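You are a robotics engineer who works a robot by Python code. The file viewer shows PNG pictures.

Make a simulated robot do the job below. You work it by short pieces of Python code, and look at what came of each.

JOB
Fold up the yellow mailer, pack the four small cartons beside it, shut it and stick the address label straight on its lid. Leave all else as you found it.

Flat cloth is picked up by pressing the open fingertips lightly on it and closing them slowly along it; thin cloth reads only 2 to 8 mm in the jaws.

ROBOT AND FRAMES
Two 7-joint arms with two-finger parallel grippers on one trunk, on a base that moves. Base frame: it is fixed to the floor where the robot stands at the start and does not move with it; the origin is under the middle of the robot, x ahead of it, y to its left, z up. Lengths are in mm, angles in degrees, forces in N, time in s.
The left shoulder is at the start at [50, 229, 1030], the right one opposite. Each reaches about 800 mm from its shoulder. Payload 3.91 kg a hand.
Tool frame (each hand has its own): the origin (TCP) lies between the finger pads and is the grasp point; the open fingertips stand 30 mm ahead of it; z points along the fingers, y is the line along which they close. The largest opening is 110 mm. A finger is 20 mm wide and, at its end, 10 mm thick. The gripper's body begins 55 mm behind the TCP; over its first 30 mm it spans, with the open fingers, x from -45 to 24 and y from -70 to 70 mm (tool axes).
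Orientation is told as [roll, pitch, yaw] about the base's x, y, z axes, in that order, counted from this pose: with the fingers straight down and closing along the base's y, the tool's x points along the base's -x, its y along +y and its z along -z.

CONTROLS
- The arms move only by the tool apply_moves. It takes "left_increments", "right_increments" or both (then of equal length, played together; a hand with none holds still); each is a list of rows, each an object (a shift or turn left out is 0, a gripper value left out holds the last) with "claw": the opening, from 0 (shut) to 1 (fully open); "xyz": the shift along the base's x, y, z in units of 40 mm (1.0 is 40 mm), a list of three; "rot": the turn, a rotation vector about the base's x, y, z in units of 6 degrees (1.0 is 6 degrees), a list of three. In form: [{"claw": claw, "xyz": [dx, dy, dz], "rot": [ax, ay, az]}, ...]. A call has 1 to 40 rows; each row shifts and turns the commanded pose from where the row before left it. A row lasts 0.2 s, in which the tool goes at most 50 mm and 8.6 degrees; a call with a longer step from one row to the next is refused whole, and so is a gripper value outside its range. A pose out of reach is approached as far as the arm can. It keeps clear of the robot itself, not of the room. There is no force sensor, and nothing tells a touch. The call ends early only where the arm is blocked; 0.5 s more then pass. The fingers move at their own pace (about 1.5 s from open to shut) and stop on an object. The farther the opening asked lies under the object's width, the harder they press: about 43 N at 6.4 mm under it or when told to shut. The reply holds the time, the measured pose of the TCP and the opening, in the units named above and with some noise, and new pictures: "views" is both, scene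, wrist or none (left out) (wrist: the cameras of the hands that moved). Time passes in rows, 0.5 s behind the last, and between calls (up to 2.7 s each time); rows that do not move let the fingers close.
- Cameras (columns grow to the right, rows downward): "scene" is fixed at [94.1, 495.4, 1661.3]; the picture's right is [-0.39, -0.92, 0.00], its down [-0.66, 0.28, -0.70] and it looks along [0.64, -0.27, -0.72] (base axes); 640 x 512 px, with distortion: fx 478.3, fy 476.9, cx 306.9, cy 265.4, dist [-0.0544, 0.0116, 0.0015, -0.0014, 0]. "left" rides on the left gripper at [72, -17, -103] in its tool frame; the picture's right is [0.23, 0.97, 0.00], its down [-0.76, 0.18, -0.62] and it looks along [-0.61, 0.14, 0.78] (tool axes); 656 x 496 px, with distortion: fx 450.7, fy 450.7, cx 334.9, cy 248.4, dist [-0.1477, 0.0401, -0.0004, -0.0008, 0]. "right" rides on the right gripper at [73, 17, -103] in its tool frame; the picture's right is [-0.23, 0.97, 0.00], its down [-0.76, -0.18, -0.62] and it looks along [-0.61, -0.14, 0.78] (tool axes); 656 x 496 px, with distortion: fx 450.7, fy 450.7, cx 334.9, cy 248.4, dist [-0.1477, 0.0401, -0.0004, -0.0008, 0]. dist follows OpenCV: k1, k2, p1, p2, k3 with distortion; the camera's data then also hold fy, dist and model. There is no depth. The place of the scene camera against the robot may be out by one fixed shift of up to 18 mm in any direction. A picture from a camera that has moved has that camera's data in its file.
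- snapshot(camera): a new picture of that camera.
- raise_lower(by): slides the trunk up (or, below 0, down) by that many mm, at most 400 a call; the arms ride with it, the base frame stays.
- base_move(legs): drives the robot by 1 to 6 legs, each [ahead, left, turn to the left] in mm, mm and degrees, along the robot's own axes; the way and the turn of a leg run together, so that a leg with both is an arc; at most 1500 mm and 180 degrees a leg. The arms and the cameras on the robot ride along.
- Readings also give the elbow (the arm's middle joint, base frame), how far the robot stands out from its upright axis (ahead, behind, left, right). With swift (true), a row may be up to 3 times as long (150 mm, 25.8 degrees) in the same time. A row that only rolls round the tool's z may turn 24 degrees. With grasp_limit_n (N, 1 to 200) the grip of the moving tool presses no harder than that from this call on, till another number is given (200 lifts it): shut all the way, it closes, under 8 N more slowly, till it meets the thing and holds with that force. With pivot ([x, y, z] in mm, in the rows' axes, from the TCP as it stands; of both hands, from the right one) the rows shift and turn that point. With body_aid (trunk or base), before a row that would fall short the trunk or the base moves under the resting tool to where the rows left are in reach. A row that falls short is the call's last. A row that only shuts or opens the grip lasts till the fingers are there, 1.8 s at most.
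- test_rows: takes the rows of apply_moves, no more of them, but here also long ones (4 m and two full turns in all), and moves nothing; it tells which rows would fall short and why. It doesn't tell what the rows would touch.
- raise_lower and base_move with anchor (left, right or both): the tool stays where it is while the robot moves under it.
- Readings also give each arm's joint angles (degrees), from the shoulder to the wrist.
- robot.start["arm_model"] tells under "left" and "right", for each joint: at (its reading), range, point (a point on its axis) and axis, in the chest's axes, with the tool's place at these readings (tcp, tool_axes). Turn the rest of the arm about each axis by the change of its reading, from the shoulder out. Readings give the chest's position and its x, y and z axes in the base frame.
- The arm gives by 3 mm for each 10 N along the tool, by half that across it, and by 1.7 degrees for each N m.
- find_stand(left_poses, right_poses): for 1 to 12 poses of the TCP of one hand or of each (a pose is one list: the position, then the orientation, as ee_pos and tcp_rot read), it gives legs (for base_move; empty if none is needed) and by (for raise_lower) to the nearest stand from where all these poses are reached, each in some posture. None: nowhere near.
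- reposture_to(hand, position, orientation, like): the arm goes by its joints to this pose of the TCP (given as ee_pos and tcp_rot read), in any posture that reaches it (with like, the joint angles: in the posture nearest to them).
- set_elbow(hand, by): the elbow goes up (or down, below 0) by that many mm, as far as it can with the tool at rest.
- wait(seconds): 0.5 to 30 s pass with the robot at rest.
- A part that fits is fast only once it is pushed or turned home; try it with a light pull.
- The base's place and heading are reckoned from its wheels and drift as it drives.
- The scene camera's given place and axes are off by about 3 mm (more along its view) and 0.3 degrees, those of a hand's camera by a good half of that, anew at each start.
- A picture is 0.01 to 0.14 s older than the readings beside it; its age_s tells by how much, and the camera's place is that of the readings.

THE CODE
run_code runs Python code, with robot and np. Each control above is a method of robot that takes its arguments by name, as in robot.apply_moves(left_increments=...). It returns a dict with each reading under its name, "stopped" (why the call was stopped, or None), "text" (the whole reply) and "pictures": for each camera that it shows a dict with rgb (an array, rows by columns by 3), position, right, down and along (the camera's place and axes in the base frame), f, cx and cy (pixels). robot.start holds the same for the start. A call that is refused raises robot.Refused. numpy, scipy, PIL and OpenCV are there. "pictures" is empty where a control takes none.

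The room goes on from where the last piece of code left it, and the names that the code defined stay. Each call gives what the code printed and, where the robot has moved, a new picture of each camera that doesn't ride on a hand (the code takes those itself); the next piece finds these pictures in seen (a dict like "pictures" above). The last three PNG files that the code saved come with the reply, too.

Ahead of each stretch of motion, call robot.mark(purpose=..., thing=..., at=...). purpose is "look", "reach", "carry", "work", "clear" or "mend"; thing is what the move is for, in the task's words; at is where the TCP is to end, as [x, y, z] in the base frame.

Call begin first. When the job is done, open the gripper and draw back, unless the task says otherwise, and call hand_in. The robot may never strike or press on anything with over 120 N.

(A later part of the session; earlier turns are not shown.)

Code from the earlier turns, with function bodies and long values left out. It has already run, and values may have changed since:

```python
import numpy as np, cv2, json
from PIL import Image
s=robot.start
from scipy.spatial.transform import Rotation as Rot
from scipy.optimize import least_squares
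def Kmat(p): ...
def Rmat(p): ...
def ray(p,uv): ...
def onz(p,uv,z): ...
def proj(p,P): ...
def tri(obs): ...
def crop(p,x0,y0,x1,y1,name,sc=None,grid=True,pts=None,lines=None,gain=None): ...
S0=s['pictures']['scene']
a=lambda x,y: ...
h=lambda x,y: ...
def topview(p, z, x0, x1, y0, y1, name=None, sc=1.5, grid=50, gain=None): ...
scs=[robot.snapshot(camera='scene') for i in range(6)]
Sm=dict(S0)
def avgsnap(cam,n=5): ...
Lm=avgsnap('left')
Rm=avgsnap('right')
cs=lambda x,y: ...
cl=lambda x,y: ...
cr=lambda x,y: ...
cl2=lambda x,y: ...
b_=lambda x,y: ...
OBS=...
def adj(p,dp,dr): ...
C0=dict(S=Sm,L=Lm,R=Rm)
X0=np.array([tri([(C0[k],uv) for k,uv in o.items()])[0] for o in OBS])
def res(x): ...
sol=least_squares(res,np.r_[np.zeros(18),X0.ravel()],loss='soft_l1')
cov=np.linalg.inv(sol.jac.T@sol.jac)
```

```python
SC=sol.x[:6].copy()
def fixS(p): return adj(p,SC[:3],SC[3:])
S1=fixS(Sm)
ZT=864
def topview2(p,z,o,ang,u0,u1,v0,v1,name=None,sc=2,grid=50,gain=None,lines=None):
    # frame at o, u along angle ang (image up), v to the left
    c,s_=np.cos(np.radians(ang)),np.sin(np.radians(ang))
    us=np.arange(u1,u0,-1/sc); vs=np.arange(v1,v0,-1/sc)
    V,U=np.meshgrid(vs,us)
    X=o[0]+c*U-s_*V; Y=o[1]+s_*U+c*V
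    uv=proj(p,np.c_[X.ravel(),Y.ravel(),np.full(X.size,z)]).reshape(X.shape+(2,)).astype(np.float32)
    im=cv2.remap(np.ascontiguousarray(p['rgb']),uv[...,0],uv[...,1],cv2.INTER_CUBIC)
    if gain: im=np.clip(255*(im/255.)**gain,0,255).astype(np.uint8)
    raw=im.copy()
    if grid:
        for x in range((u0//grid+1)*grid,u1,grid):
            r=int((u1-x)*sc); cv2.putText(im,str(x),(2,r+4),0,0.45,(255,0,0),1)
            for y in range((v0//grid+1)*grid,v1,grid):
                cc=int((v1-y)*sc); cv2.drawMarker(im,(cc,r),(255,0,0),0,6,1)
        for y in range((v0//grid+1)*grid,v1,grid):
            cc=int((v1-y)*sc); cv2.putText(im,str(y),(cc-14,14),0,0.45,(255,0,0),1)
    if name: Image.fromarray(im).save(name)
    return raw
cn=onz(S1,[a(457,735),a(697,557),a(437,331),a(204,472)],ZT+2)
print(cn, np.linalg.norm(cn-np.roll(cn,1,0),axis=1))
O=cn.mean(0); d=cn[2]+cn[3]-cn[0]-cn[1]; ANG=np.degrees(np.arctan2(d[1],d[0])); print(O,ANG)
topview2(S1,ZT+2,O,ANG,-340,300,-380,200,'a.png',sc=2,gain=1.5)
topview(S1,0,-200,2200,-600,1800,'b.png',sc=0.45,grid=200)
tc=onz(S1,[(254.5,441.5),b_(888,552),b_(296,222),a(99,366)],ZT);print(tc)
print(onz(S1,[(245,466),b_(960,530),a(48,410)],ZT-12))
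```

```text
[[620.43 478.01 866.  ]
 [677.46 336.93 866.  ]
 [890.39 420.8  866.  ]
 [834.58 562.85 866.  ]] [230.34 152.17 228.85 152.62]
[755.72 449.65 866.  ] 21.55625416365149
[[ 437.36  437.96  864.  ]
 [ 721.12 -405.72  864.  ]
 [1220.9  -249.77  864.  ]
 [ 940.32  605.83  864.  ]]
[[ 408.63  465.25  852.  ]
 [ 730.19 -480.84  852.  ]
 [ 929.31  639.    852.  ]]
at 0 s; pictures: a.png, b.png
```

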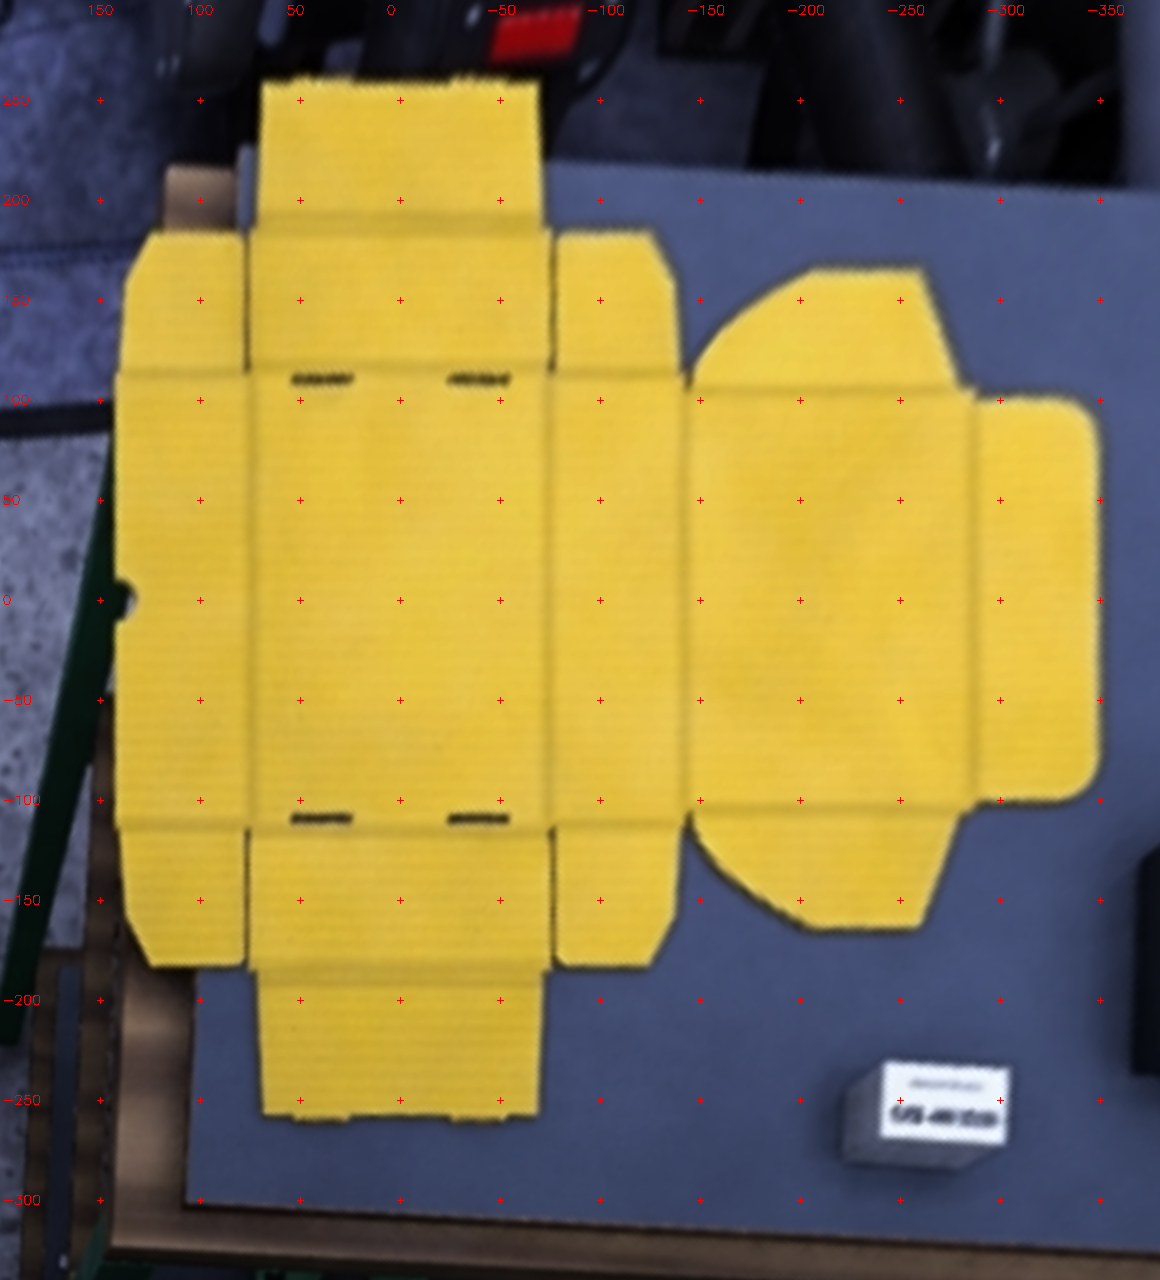

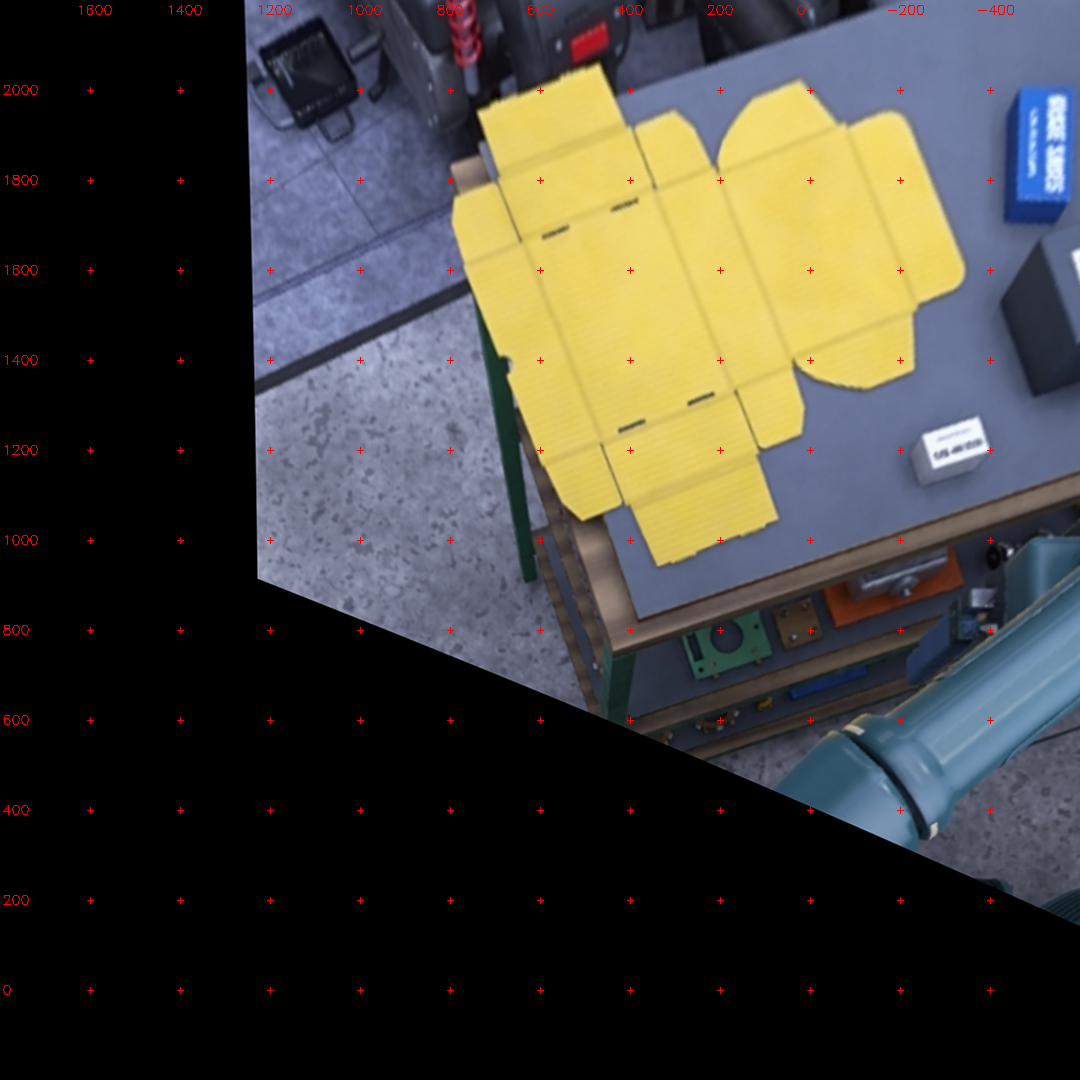

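```python
AM=s['arm_model']
RD=np.diag([-1.,1,-1])
def rpy2R(r): return Rot.from_euler('xyz',r,degrees=True).as_matrix()@RD
def R2rpy(R): return Rot.from_matrix(R@RD).as_euler('xyz',degrees=True)
def Rax(ax,deg):
    ax=np.array(ax,float); return Rot.from_rotvec(ax/np.linalg.norm(ax)*np.radians(deg)).as_matrix()
Rz=lambda d:Rax([0,0,1],d); Ry=lambda d:Rax([0,1,0],d); Rx=lambda d:Rax([1,0,0],d)
def fk(hand,q):
    m=AM[hand]; R=np.eye(3); t=np.zeros(3); pts=[]
    for i in range(7):
        p=np.array(m['point'][i]); pts.append(R@p+t)
        Ri=Rax(m['axis'][i],q[i]-m['at'][i])
        t=R@(p-Ri@p)+t; R=R@Ri
    return R@np.array(m['tcp'])+t, R@np.array(m['tool_axes']).T, np.array(pts)
for hnd in ['left','right']:
    P=np.array(AM[hnd]['point']); print(np.linalg.norm(P[3]-P[1]),np.linalg.norm(P[5]-P[3]))
def ik(hand,p,R,q0,w=0.02):
    rg=np.array(AM[hand]['range']); q0=np.clip(q0,rg[:,0]+2.1,rg[:,1]-2.1)
    def f(q):
        pp,RR,_=fk(hand,q)
        return np.r_[pp-p,200*Rot.from_matrix(RR@R.T).as_rotvec(),w*(q-q0)]
    r=least_squares(f,q0,bounds=(rg[:,0]+2,rg[:,1]-2),max_nfev=60)
    return r.x,np.linalg.norm(r.fun[:6])
# table frame
T0=np.array([437.4,438.0,ZT]); TA=18.5
def w2t(P): return (np.array(P,float)-T0)@Rz(TA)
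def t2w(P): return np.array(P,float)@Rz(TA).T+T0
print('blank',w2t(O))
crop(Sm,320,135,410,240,'a.png',sc=11)
topview2(S1,ZT,T0,TA,-60,640,-1000,80,'b.png',sc=1.3)
print(onz(Lm,[(0,0),(328,0),(655,0),(655,290),(0,130)],0))
```

```text
310.6996781459549 300.68884249336554
310.6680060772271 300.61646661485463
blank [305.56 -89.96   2.  ]
[[ 565.28 -656.49    0.  ]
 [ 404.83  208.11    0.  ]
 [ 167.71 1049.44    0.  ]
 [1100.02 1759.62    0.  ]
 [ 963.86 -731.65    0.  ]]
at 0 s; pictures: a.png, b.png
```

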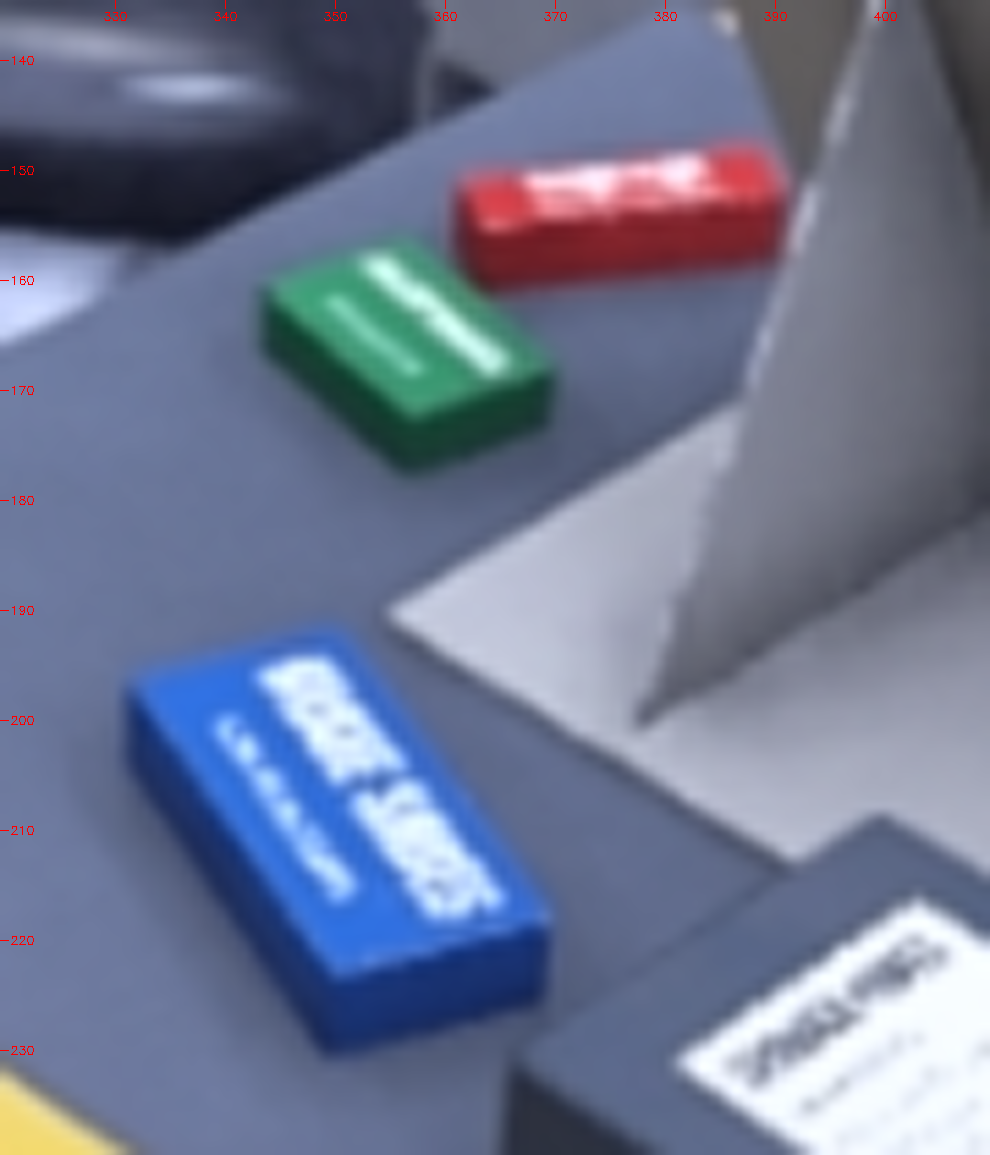

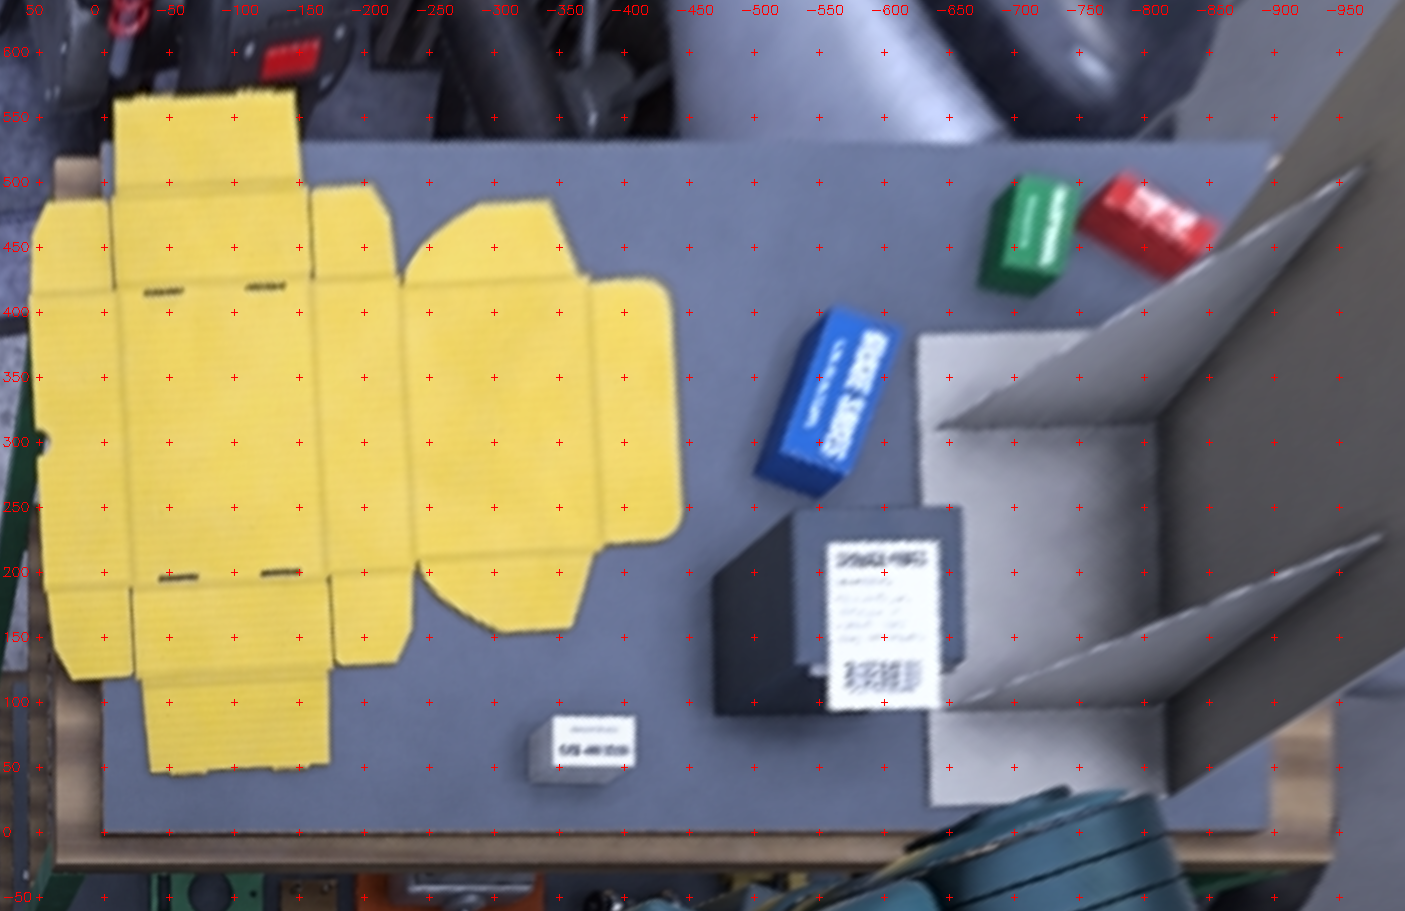

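```python
from scipy.spatial.transform import Slerp
# ---- blank model, box frame: X toward lid, Y left, Z up from the table top
G=dict(hx=74.5,hy=118.,hf=68.,hb=69.,ey=113.5,el=70.,so=67.,sp=8.,si=65.,ll=143.5,ly=105.,wl=60.,tl=63.,t=3.)
def H(R=np.eye(3),p=(0,0,0)):
    M=np.eye(4);M[:3,:3]=R;M[:3,3]=p;return M
def ap(M,P): return np.array(P,float)@M[:3,:3].T+M[:3,3]
def panels(A):
    g=G;A={**dict(f=0,b=0,lid=0,tk=0,efL=0,efR=0,ebL=0,ebR=0,oL=0,oR=0,sL=0,sR=0,iL=0,iR=0,wL=0,wR=0),**A}
    out={};z=g['t']/2
    P3=lambda L:np.c_[np.array(L,float),np.zeros(len(L))]
    B=H(p=(0,0,z));out['base']=(B,P3([(-g['hx'],-g['hy']),(g['hx'],-g['hy']),(g['hx'],g['hy']),(-g['hx'],g['hy'])]))
    F=B@H(Ry(A['f']),(-g['hx'],0,0));out['f']=(F,P3([(0,-g['ey']),(0,g['ey']),(-g['hf'],g['ey']),(-g['hf'],-g['ey'])]))
    K=B@H(Ry(-A['b']),(g['hx'],0,0));out['b']=(K,P3([(0,-g['ey']),(0,g['ey']),(g['hb'],g['ey']),(g['hb'],-g['ey'])]))
    Ld=K@H(Ry(-A['lid']),(g['hb'],0,0));out['lid']=(Ld,P3([(0,-g['ly']),(0,g['ly']),(g['ll'],g['ly']),(g['ll'],-g['ly'])]))
    out['tk']=(Ld@H(Ry(-A['tk']),(g['ll'],0,0)),P3([(0,-101),(0,101),(45,101),(58,95),(g['tl'],83),(g['tl'],-83),(58,-95),(45,-101)]))
    for k,sg in (('L',1),('R',-1)):
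        ear=np.array([(3.5,0),(3.5,g['el']),(50,g['el']),(62,46),(66,0)])
        out['ef'+k]=(F@H(Rx(sg*A['ef'+k]),(0,sg*g['ey'],0)),P3(ear*[-1,sg]))
        out['eb'+k]=(K@H(Rx(sg*A['eb'+k]),(0,sg*g['ey'],0)),P3(ear*[1,sg]))
        Oo=B@H(Rx(sg*A['o'+k]),(0,sg*g['hy'],0));out['o'+k]=(Oo,P3(np.array([(-75,0),(75,0),(75,g['so']),(-75,g['so'])])*[1,sg]))
        Sp=Oo@H(Rx(sg*A['s'+k]),(0,sg*g['so'],0));out['s'+k]=(Sp,P3(np.array([(-71,0),(71,0),(71,g['sp']),(-71,g['sp'])])*[1,sg]))
        out['i'+k]=(Sp@H(Rx(sg*A['i'+k]),(0,sg*g['sp'],0)),P3(np.array([(-71,0),(71,0),(69,g['si']),(-69,g['si'])])*[1,sg]))
        out['w'+k]=(Ld@H(Rx(sg*A['w'+k]),(0,sg*g['ly'],0)),P3(np.array([(3,0),(6,12),(20,30),(40,47),(63,g['wl']),(117,g['wl']),(136,0)])*[1,sg]))
    return out
def boxH(b): return H(Rz(b[2]),(b[0],b[1],ZT))
def blines(p,b,A,only=None):
    L=[]
    for k,(M,P) in panels(A).items():
        if only and k not in only: continue
        uv=proj(p,ap(boxH(b)@M,P))
        L+=[(uv[i],uv[(i+1)%len(uv)]) for i in range(len(uv))]
    return L
BOX=np.array([O[0],O[1],ANG-90])
# ---- motion helpers
CMD={}; LAST={}
def sync(r,hands=('left','right')):
    for hd in hands: CMD[hd]=[np.array(r[hd+'_ee_pos'],float),rpy2R(r[hd+'_tcp_rot'])]
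def show(r):
    LAST.clear();LAST.update(r)
    print('t',r['t'],'stopped',r['stopped'])
    for hd in ('left','right'):
        p=np.array(r[hd+'_ee_pos']);R=rpy2R(r[hd+'_tcp_rot'])
        print(hd,p,np.array(r[hd+'_tcp_rot']),'w',r[hd+'_width'],'err',p-CMD[hd][0],np.degrees(Rot.from_matrix(R@CMD[hd][1].T).as_rotvec()),'q',np.round(r[hd+'_joint angles']),'elb',np.round(r[hd+'_elbow']))
robot.mark(purpose='reach',thing='yellow mailer',at=[690,400,900])
goal=t2w([-370,-70,0]); print(goal)
x0,y0,h0=s['robot x, y, heading']
dl=Rz(-h0)@(goal-np.array([x0,y0,ZT]))
r=robot.base_move(legs=[[float(dl[0]),float(dl[1]),TA-h0]])
print(r['text']); sync(r); LAST.update(r)
L1=avgsnap('left',4);R1=avgsnap('right',4);S2=avgsnap('scene',4)
crop(L1,0,0,656,330,'a.png',sc=2,lines=blines(L1,BOX,{}))
crop(R1,0,0,656,330,'b.png',sc=2,lines=blines(R1,BOX,{}))
print({k:v for k,v in S2.items() if k!='rgb'})
```

```text
[108.73 254.21 864.  ]
t: 3.1
left_ee_pos: [275.0, 557.4, 1149.8]
left_tcp_rot: [0.0, 0.0, 18.3]
left_width: 109.6
left_joint angles: [-9.2, 138.2, 53.3, 107.7, -32.1, 100.8, -128.2]
left_elbow: [23.0, 710.2, 1264.9]
right_ee_pos: [403.9, 368.0, 1100.0]
right_tcp_rot: [0.0, 0.0, 18.4]
right_width: 110.0
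right_joint angles: [112.5, 14.3, -67.2, 92.9, -64.3, 115.2, -91.0]
right_elbow: [467.9, 104.7, 1155.4]
trunk travel left (down, up): [-250.0, 253.0]
robot x, y, heading: [66.0, 274.4, 18.5]
stands out: [404.0, 295.0, 497.0, 352.0]
chest position: [63.9, 276.7, 1030.5]
chest axes: [[0.9488, 0.3159, 0.0], [-0.3159, 0.9488, -0.0002], [-0.0001, 0.0002, 1.0]]
{'position': array([  94.1,  495.4, 1661.3]), 'right': array([-0.39, -0.92,  0.  ]), 'down': array([-0.66,  0.28, -0.7 ]), 'along': array([ 0.64, -0.27, -0.72]), 'f': 478.3, 'cx': 306.9, 'cy': 265.4, 'fy': 476.9, 'dist': array([-0.05,  0.01,  0.  , -0.  ,  0.  ]), 'model': 'radial', 'age_s': 0.076}
at 3 s; pictures: scene, a.png, b.png
```

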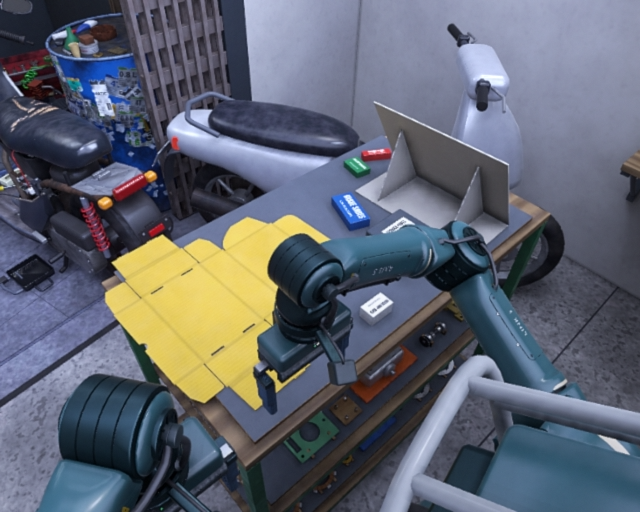

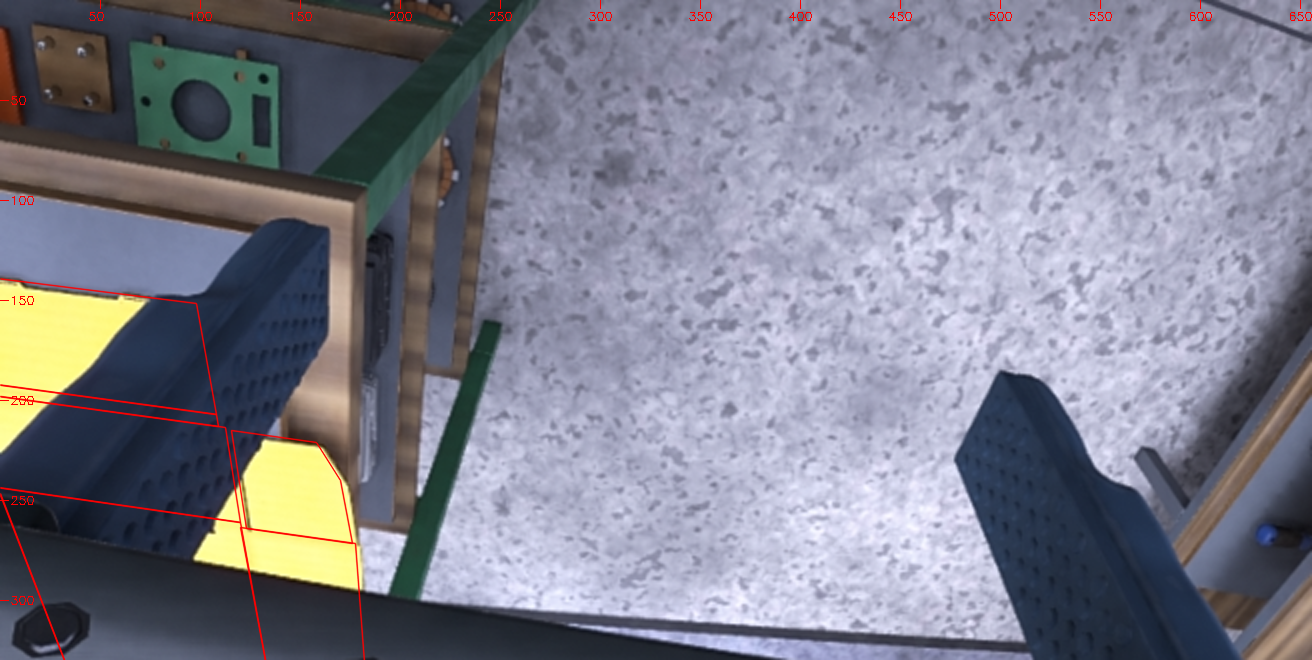

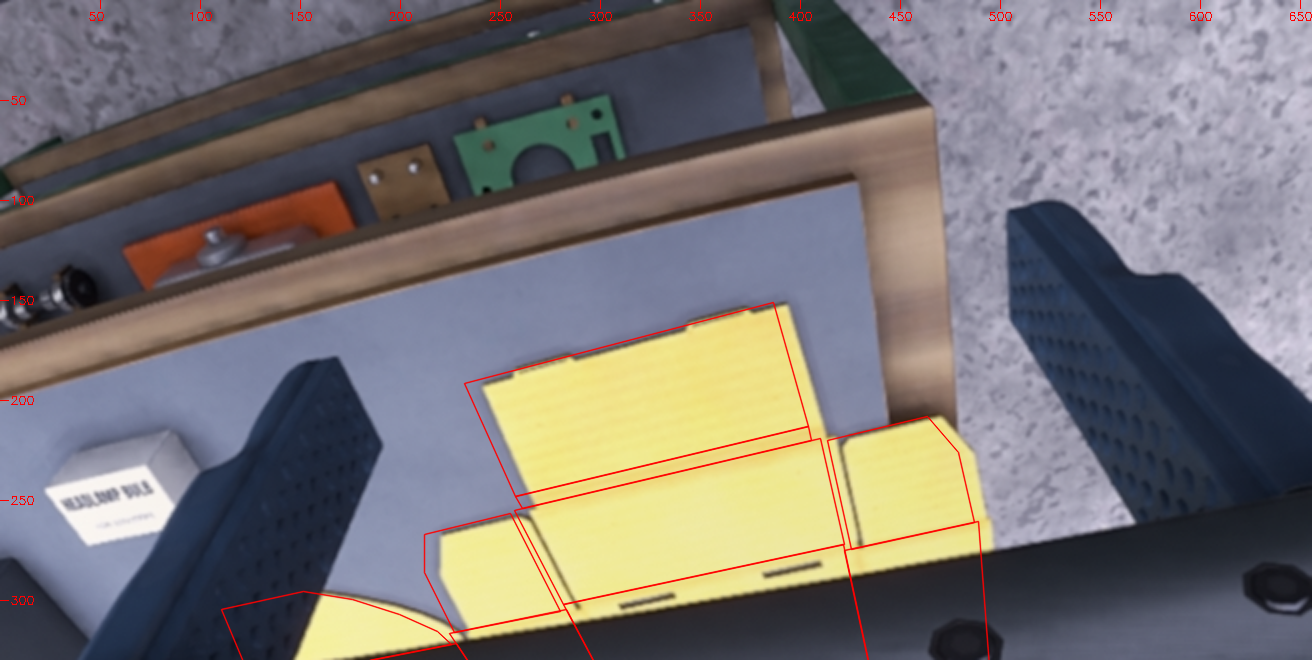

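```python
crop(R1,200,70,510,330,'a.png',sc=4,gain=1.3)
crop(L1,0,10,260,310,'b.png',sc=4,gain=1.3)
crop(S2,160,300,400,480,'c.png',sc=5)
```

```text
at 3 s; pictures: a.png, b.png, c.png
```

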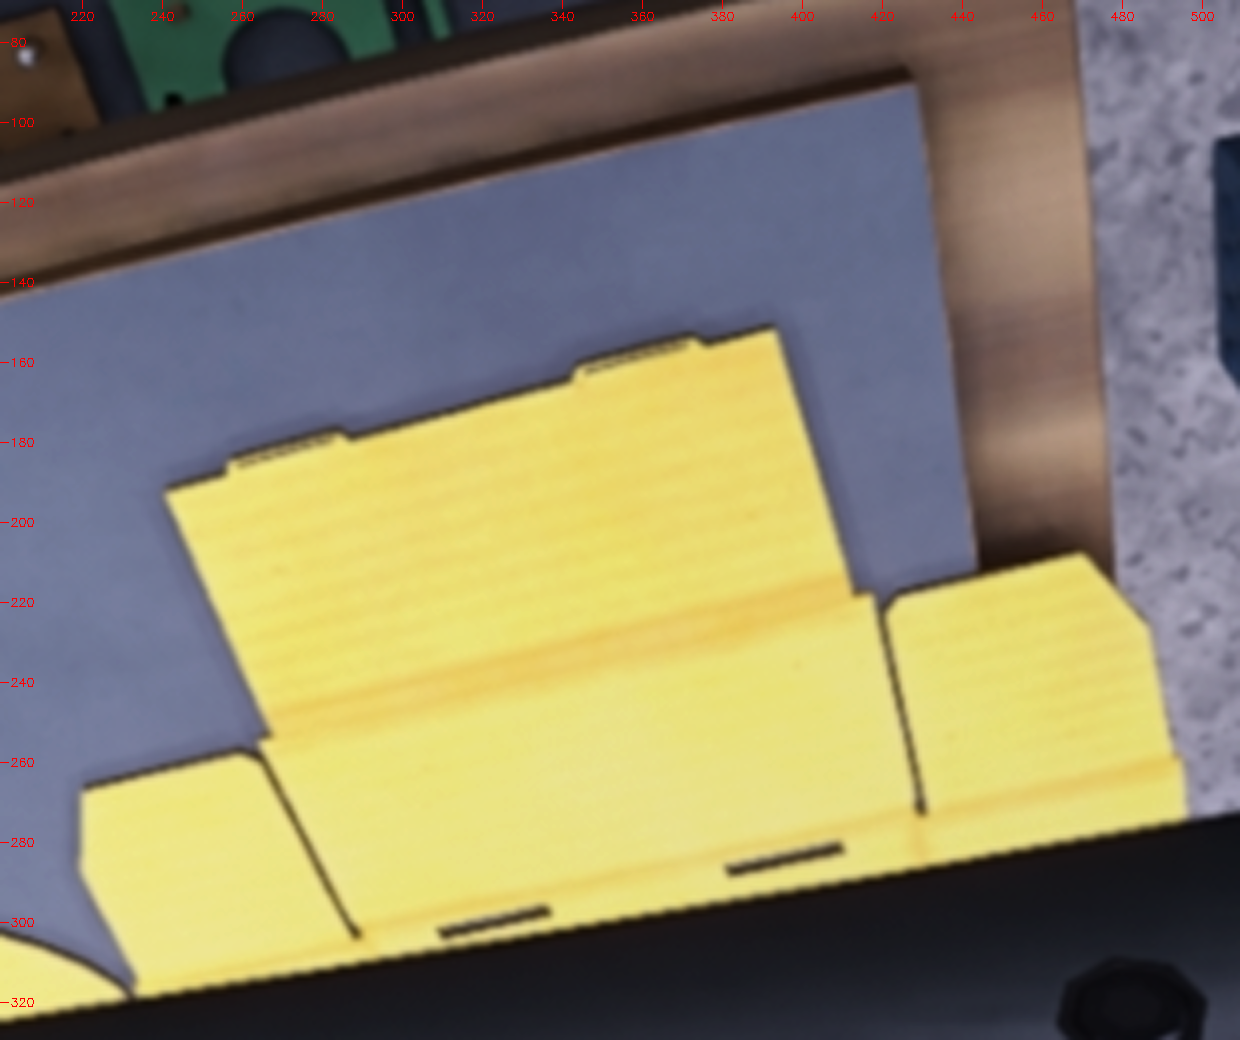

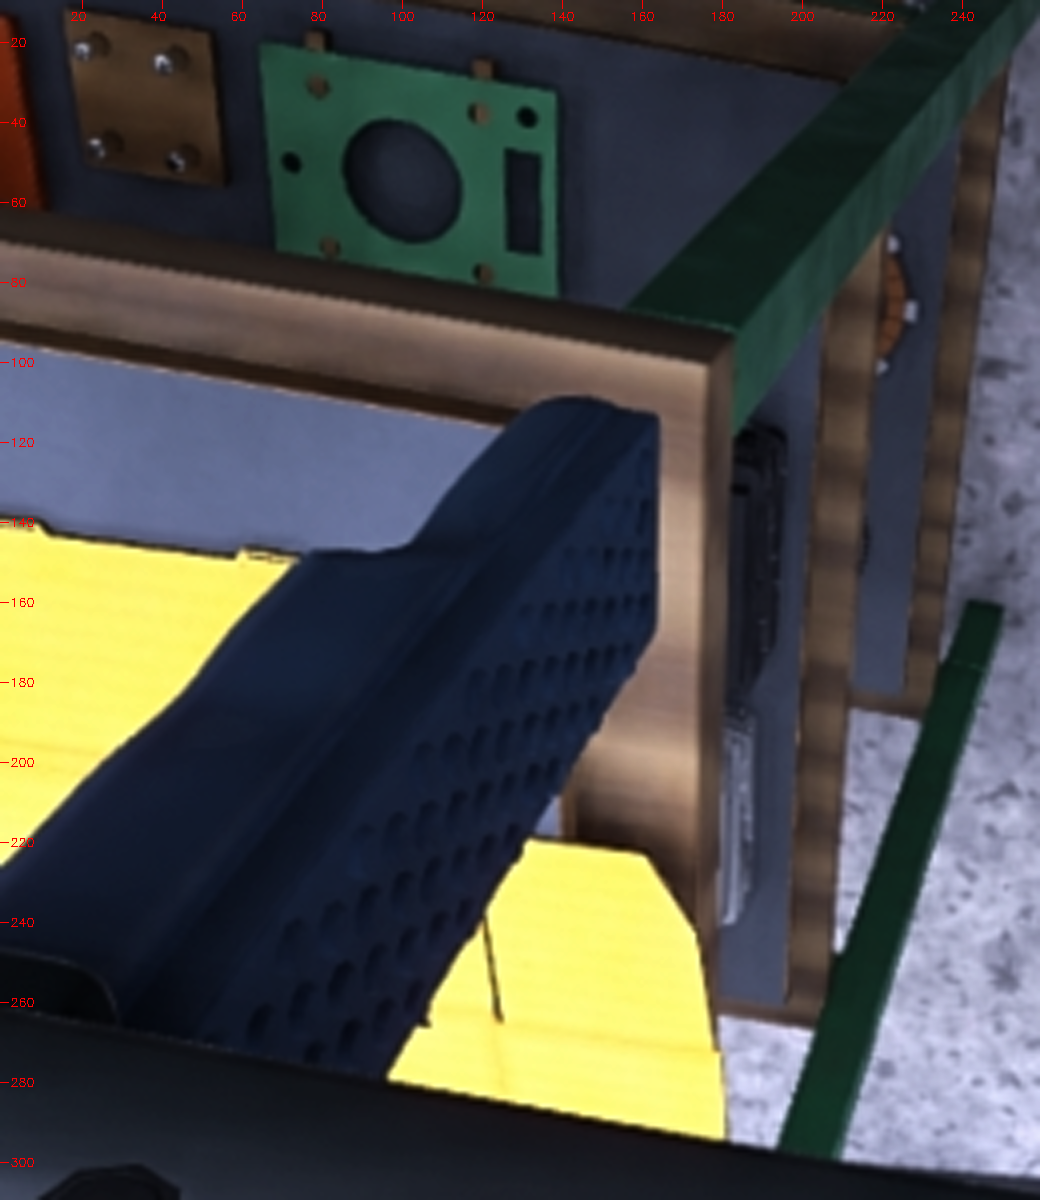

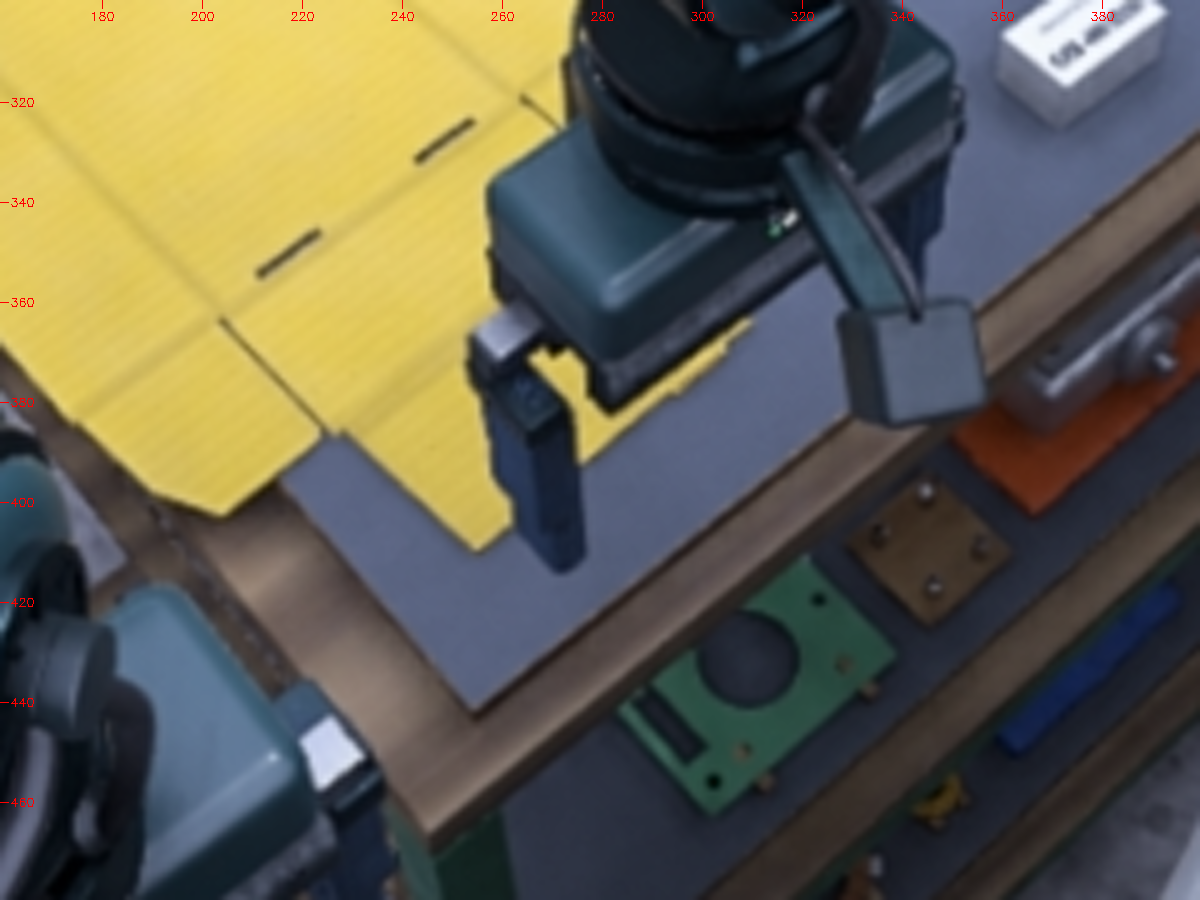

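```python
def cc(x0,y0,sc): return lambda x,y:((x+.5)/sc-.5+x0,(y+.5)/sc-.5+y0)
r1=cc(200,70,4);l1=cc(0,10,4);s2=cc(160,300,5)
OB=[dict(o) for o in OBS]
OB[0].update(L1=l1(527,117),R1=h(597,114))
OB[1].update(L1=l1(291,162),R1=r1(173,100))
OB[3].update(L1=l1(260,43),R1=h(454,137))
OB[4].update(L1=l1(556,91),R1=h(609,95))
OB[11].update(R1=h(168,431));OB[12].update(R1=h(148,464))
OB[14].update(R1=r1(163,492));OB[15].update(R1=r1(777,327),S=s2(479,553));OB[16].update(R1=r1(923,815),L1=l1(500,1023),S=s2(221,318))
OB+=[dict(S=s2(221,517),R1=r1(1085,552),L1=l1(646,854)),   #17
     dict(S=s2(152,492),R1=r1(1149,627),L1=l1(696,931)),   #18
     dict(S=s2(76,424),R1=r1(1182,758),L1=l1(718,1052)),   #19
     dict(S=s2(522,96),R1=r1(359,939)),                    #20
     dict(S=s2(257,275),R1=r1(844,848),L1=l1(430,1025)),   #21
     dict(R1=r1(576,378),L1=l1(237,559)),                  #22
     dict(S=s2(474,709),R1=r1(917,84)),                    #23 board corner
     dict(S=s2(432,835),R1=h(933,107),L1=l1(709,364),L=cl2(1077,153)), #24 wood corner
]
def adjc(p,dp,dr):   # mount error in the camera's own axes
    M=Rmat(p).T; return adj(p,M@dp,M@dr)
def drift(p,d,c=np.array([66,274,0.])):
    Rr=Rz(d[2]); q=adj(p,np.zeros(3),np.array([0,0,d[2]])); q['position']=Rr@(np.array(p['position'],float)-c)+c+[d[0],d[1],0]; return q
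def cams(x):  # everything in the frame of stand 1
    return dict(S=drift(adj(Sm,x[0:3],x[3:6]),x[18:21]),L=drift(adjc(Lm,x[6:9],x[9:12]),x[18:21]),R=drift(adjc(Rm,x[12:15],x[15:18]),x[18:21]),
                L1=adjc(L1,x[6:9]+x[21:24],x[9:12]+x[24:27]),R1=adjc(R1,x[12:15]+x[27:30],x[15:18]+x[30:33]))
C=cams(np.r_[SC,np.zeros(27)])
X0=np.array([tri([(C[k],uv) for k,uv in o.items()])[0] for o in OB])
def res(x):
    C=cams(x);X=x[33:].reshape(-1,3); r=[]
    for o,P in zip(OB,X):
        for k,uv in o.items(): r+=list((proj(C[k],P)[0]-uv)/0.45)
    r+=list(x[0:3]/10)+list(x[3:6]/0.25)+list(x[6:9]/1.5)+list(x[9:12]/0.2)+list(x[12:15]/1.5)+list(x[15:18]/0.2)+list(x[18:21]/[5,5,.5])
    r+=list(x[21:24]/.5)+list(x[24:27]/.07)+list(x[27:30]/.5)+list(x[30:33]/.07)
    r+=[(X[i,2]-X[16,2])/0.7 for i in (14,15,17,18,19,20,21,22)]+[(X[i,2]-X[16,2]+2)/1 for i in (11,13,23)]
    return np.array(r)
sol=least_squares(res,np.r_[SC,np.zeros(27),X0.ravel()],loss='soft_l1')
x=sol.x;print(x[:18].reshape(3,6),x[18:21],x[21:33]); print(x[33:].reshape(-1,3)[11:]); print(np.abs(res(x)).max(), np.std(res(x)))
cov=np.linalg.inv(sol.jac.T@sol.jac); sd=np.sqrt(np.diag(cov)); print(sd[:21],sd[33+48:33+51])
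```

```text
[[ -6.95  -1.39 -10.9    0.06   0.3   -0.16]
 [  0.89  -0.72  -0.22  -0.05   0.23  -0.08]
 [ -0.35   1.34   0.28  -0.06  -0.01   0.18]] [-0.03  3.18  0.12] [ 0.07  0.09  0.18 -0.12  0.02 -0.01 -0.18 -0.16 -0.    0.05 -0.02 -0.01]
[[581.   145.17 862.52]
 [581.32 146.97 889.03]
 [598.91  90.45 861.31]
 [543.98 297.64 863.96]
 [492.91 425.37 863.86]
 [623.53 485.86 863.94]
 [541.47 505.51 863.79]
 [560.36 526.5  863.88]
 [598.9  546.84 864.31]
 [680.13 344.29 863.98]
 [636.47 467.71 863.9 ]
 [508.74 385.32 864.06]
 [439.67 444.65 861.83]
 [411.27 471.37 847.02]]
2.2282170759228848 0.4681702091991373
[3.34 4.38 4.68 0.13 0.17 0.19 1.59 1.43 1.2  0.13 0.15 0.14 1.39 1.56 1.26 0.15 0.13 0.15 1.48 3.38 0.15] [4.05 1.9  3.77]
at 3 s; pictures: none, as the robot has not moved
```

```python
CAL=x[:33].copy()
SD=np.zeros(3)
def fixS(p): return drift(drift(adj(p,CAL[0:3],CAL[3:6]),CAL[18:21]),SD)
def fixH(p,hd): return adjc(p,CAL[6:9],CAL[9:12]) if hd=='left' else adjc(p,CAL[12:15],CAL[15:18])
def snap(c,n=3):
    p=avgsnap(c,n); return fixS(p) if c=='scene' else fixH(p,c)
S1=fixS(Sm); ZT=862.; G['t']=2.
cn=onz(S1,[a(457,735),a(697,557),a(437,331),a(204,472)],ZT+2)
O=cn.mean(0); d=cn[2]+cn[3]-cn[0]-cn[1]; ANG=np.degrees(np.arctan2(d[1],d[0])); print(O,ANG,np.linalg.norm(cn-np.roll(cn,1,0),axis=1))
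BOX=np.array([O[0],O[1],ANG-90])
tc=onz(S1,[(254.3,441.3),b_(888,552),b_(296,222),a(99,366)],ZT);T0=tc[0].copy();TA=np.degrees(np.arctan2(tc[1,0]-tc[0,0],tc[0,1]-tc[1,1]));print(T0,TA,w2t(tc))
def path_drag(t):
    c0=w2t(O)[:2]; c1=np.array([100.,-112.]); a0=BOX[2]-TA; a1=16.
    e=lambda u:(lambda v:v*v*(3-2*v))(np.clip(u,0,1))
    ang=a0+(a1-a0)*e(t/0.9); c=c0+(c1-c0)*e((t-0.2)/0.8)
    w=t2w([c[0],c[1],0]); return np.array([w[0],w[1],ang+TA])
def plan_img(items,name,a0=-150,a1=700,b0=-650,b1=300,sc=1.3):
    im=topview2(S1,ZT,T0,TA,a0,a1,b0,b1,sc=sc,grid=0)
    for k,(b,A,col) in enumerate(items):
        for nm,(M,P) in panels(A).items():
            q=w2t(ap(boxH(b)@M,P)); pts=np.c_[(b1-q[:,1])*sc,(a1-q[:,0])*sc].round().astype(np.int32)
            cv2.polylines(im,[pts],True,col,1,cv2.LINE_AA)
    Image.fromarray(im).save(name)
plan_img([(path_drag(0),{},(255,0,0)),(path_drag(.3),{},(0,255,0)),(path_drag(.5),{},(0,0,255))],'a.png')
plan_img([(path_drag(.65),{},(0,255,0)),(path_drag(.8),{},(0,0,255)),(path_drag(1),{},(255,0,0))],'b.png')
```

```text
[758.27 457.01 864.  ] 21.687285838962584 [230.6  152.6  229.08 152.95]
[439.88 444.97 862.  ] 18.632168529555884 [[   0.      0.      0.  ]
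 [  -0.   -892.7     0.  ]
 [ 523.78 -902.32    0.  ]
 [ 530.42   -0.62    0.  ]]
at 3 s; pictures: a.png, b.png
```

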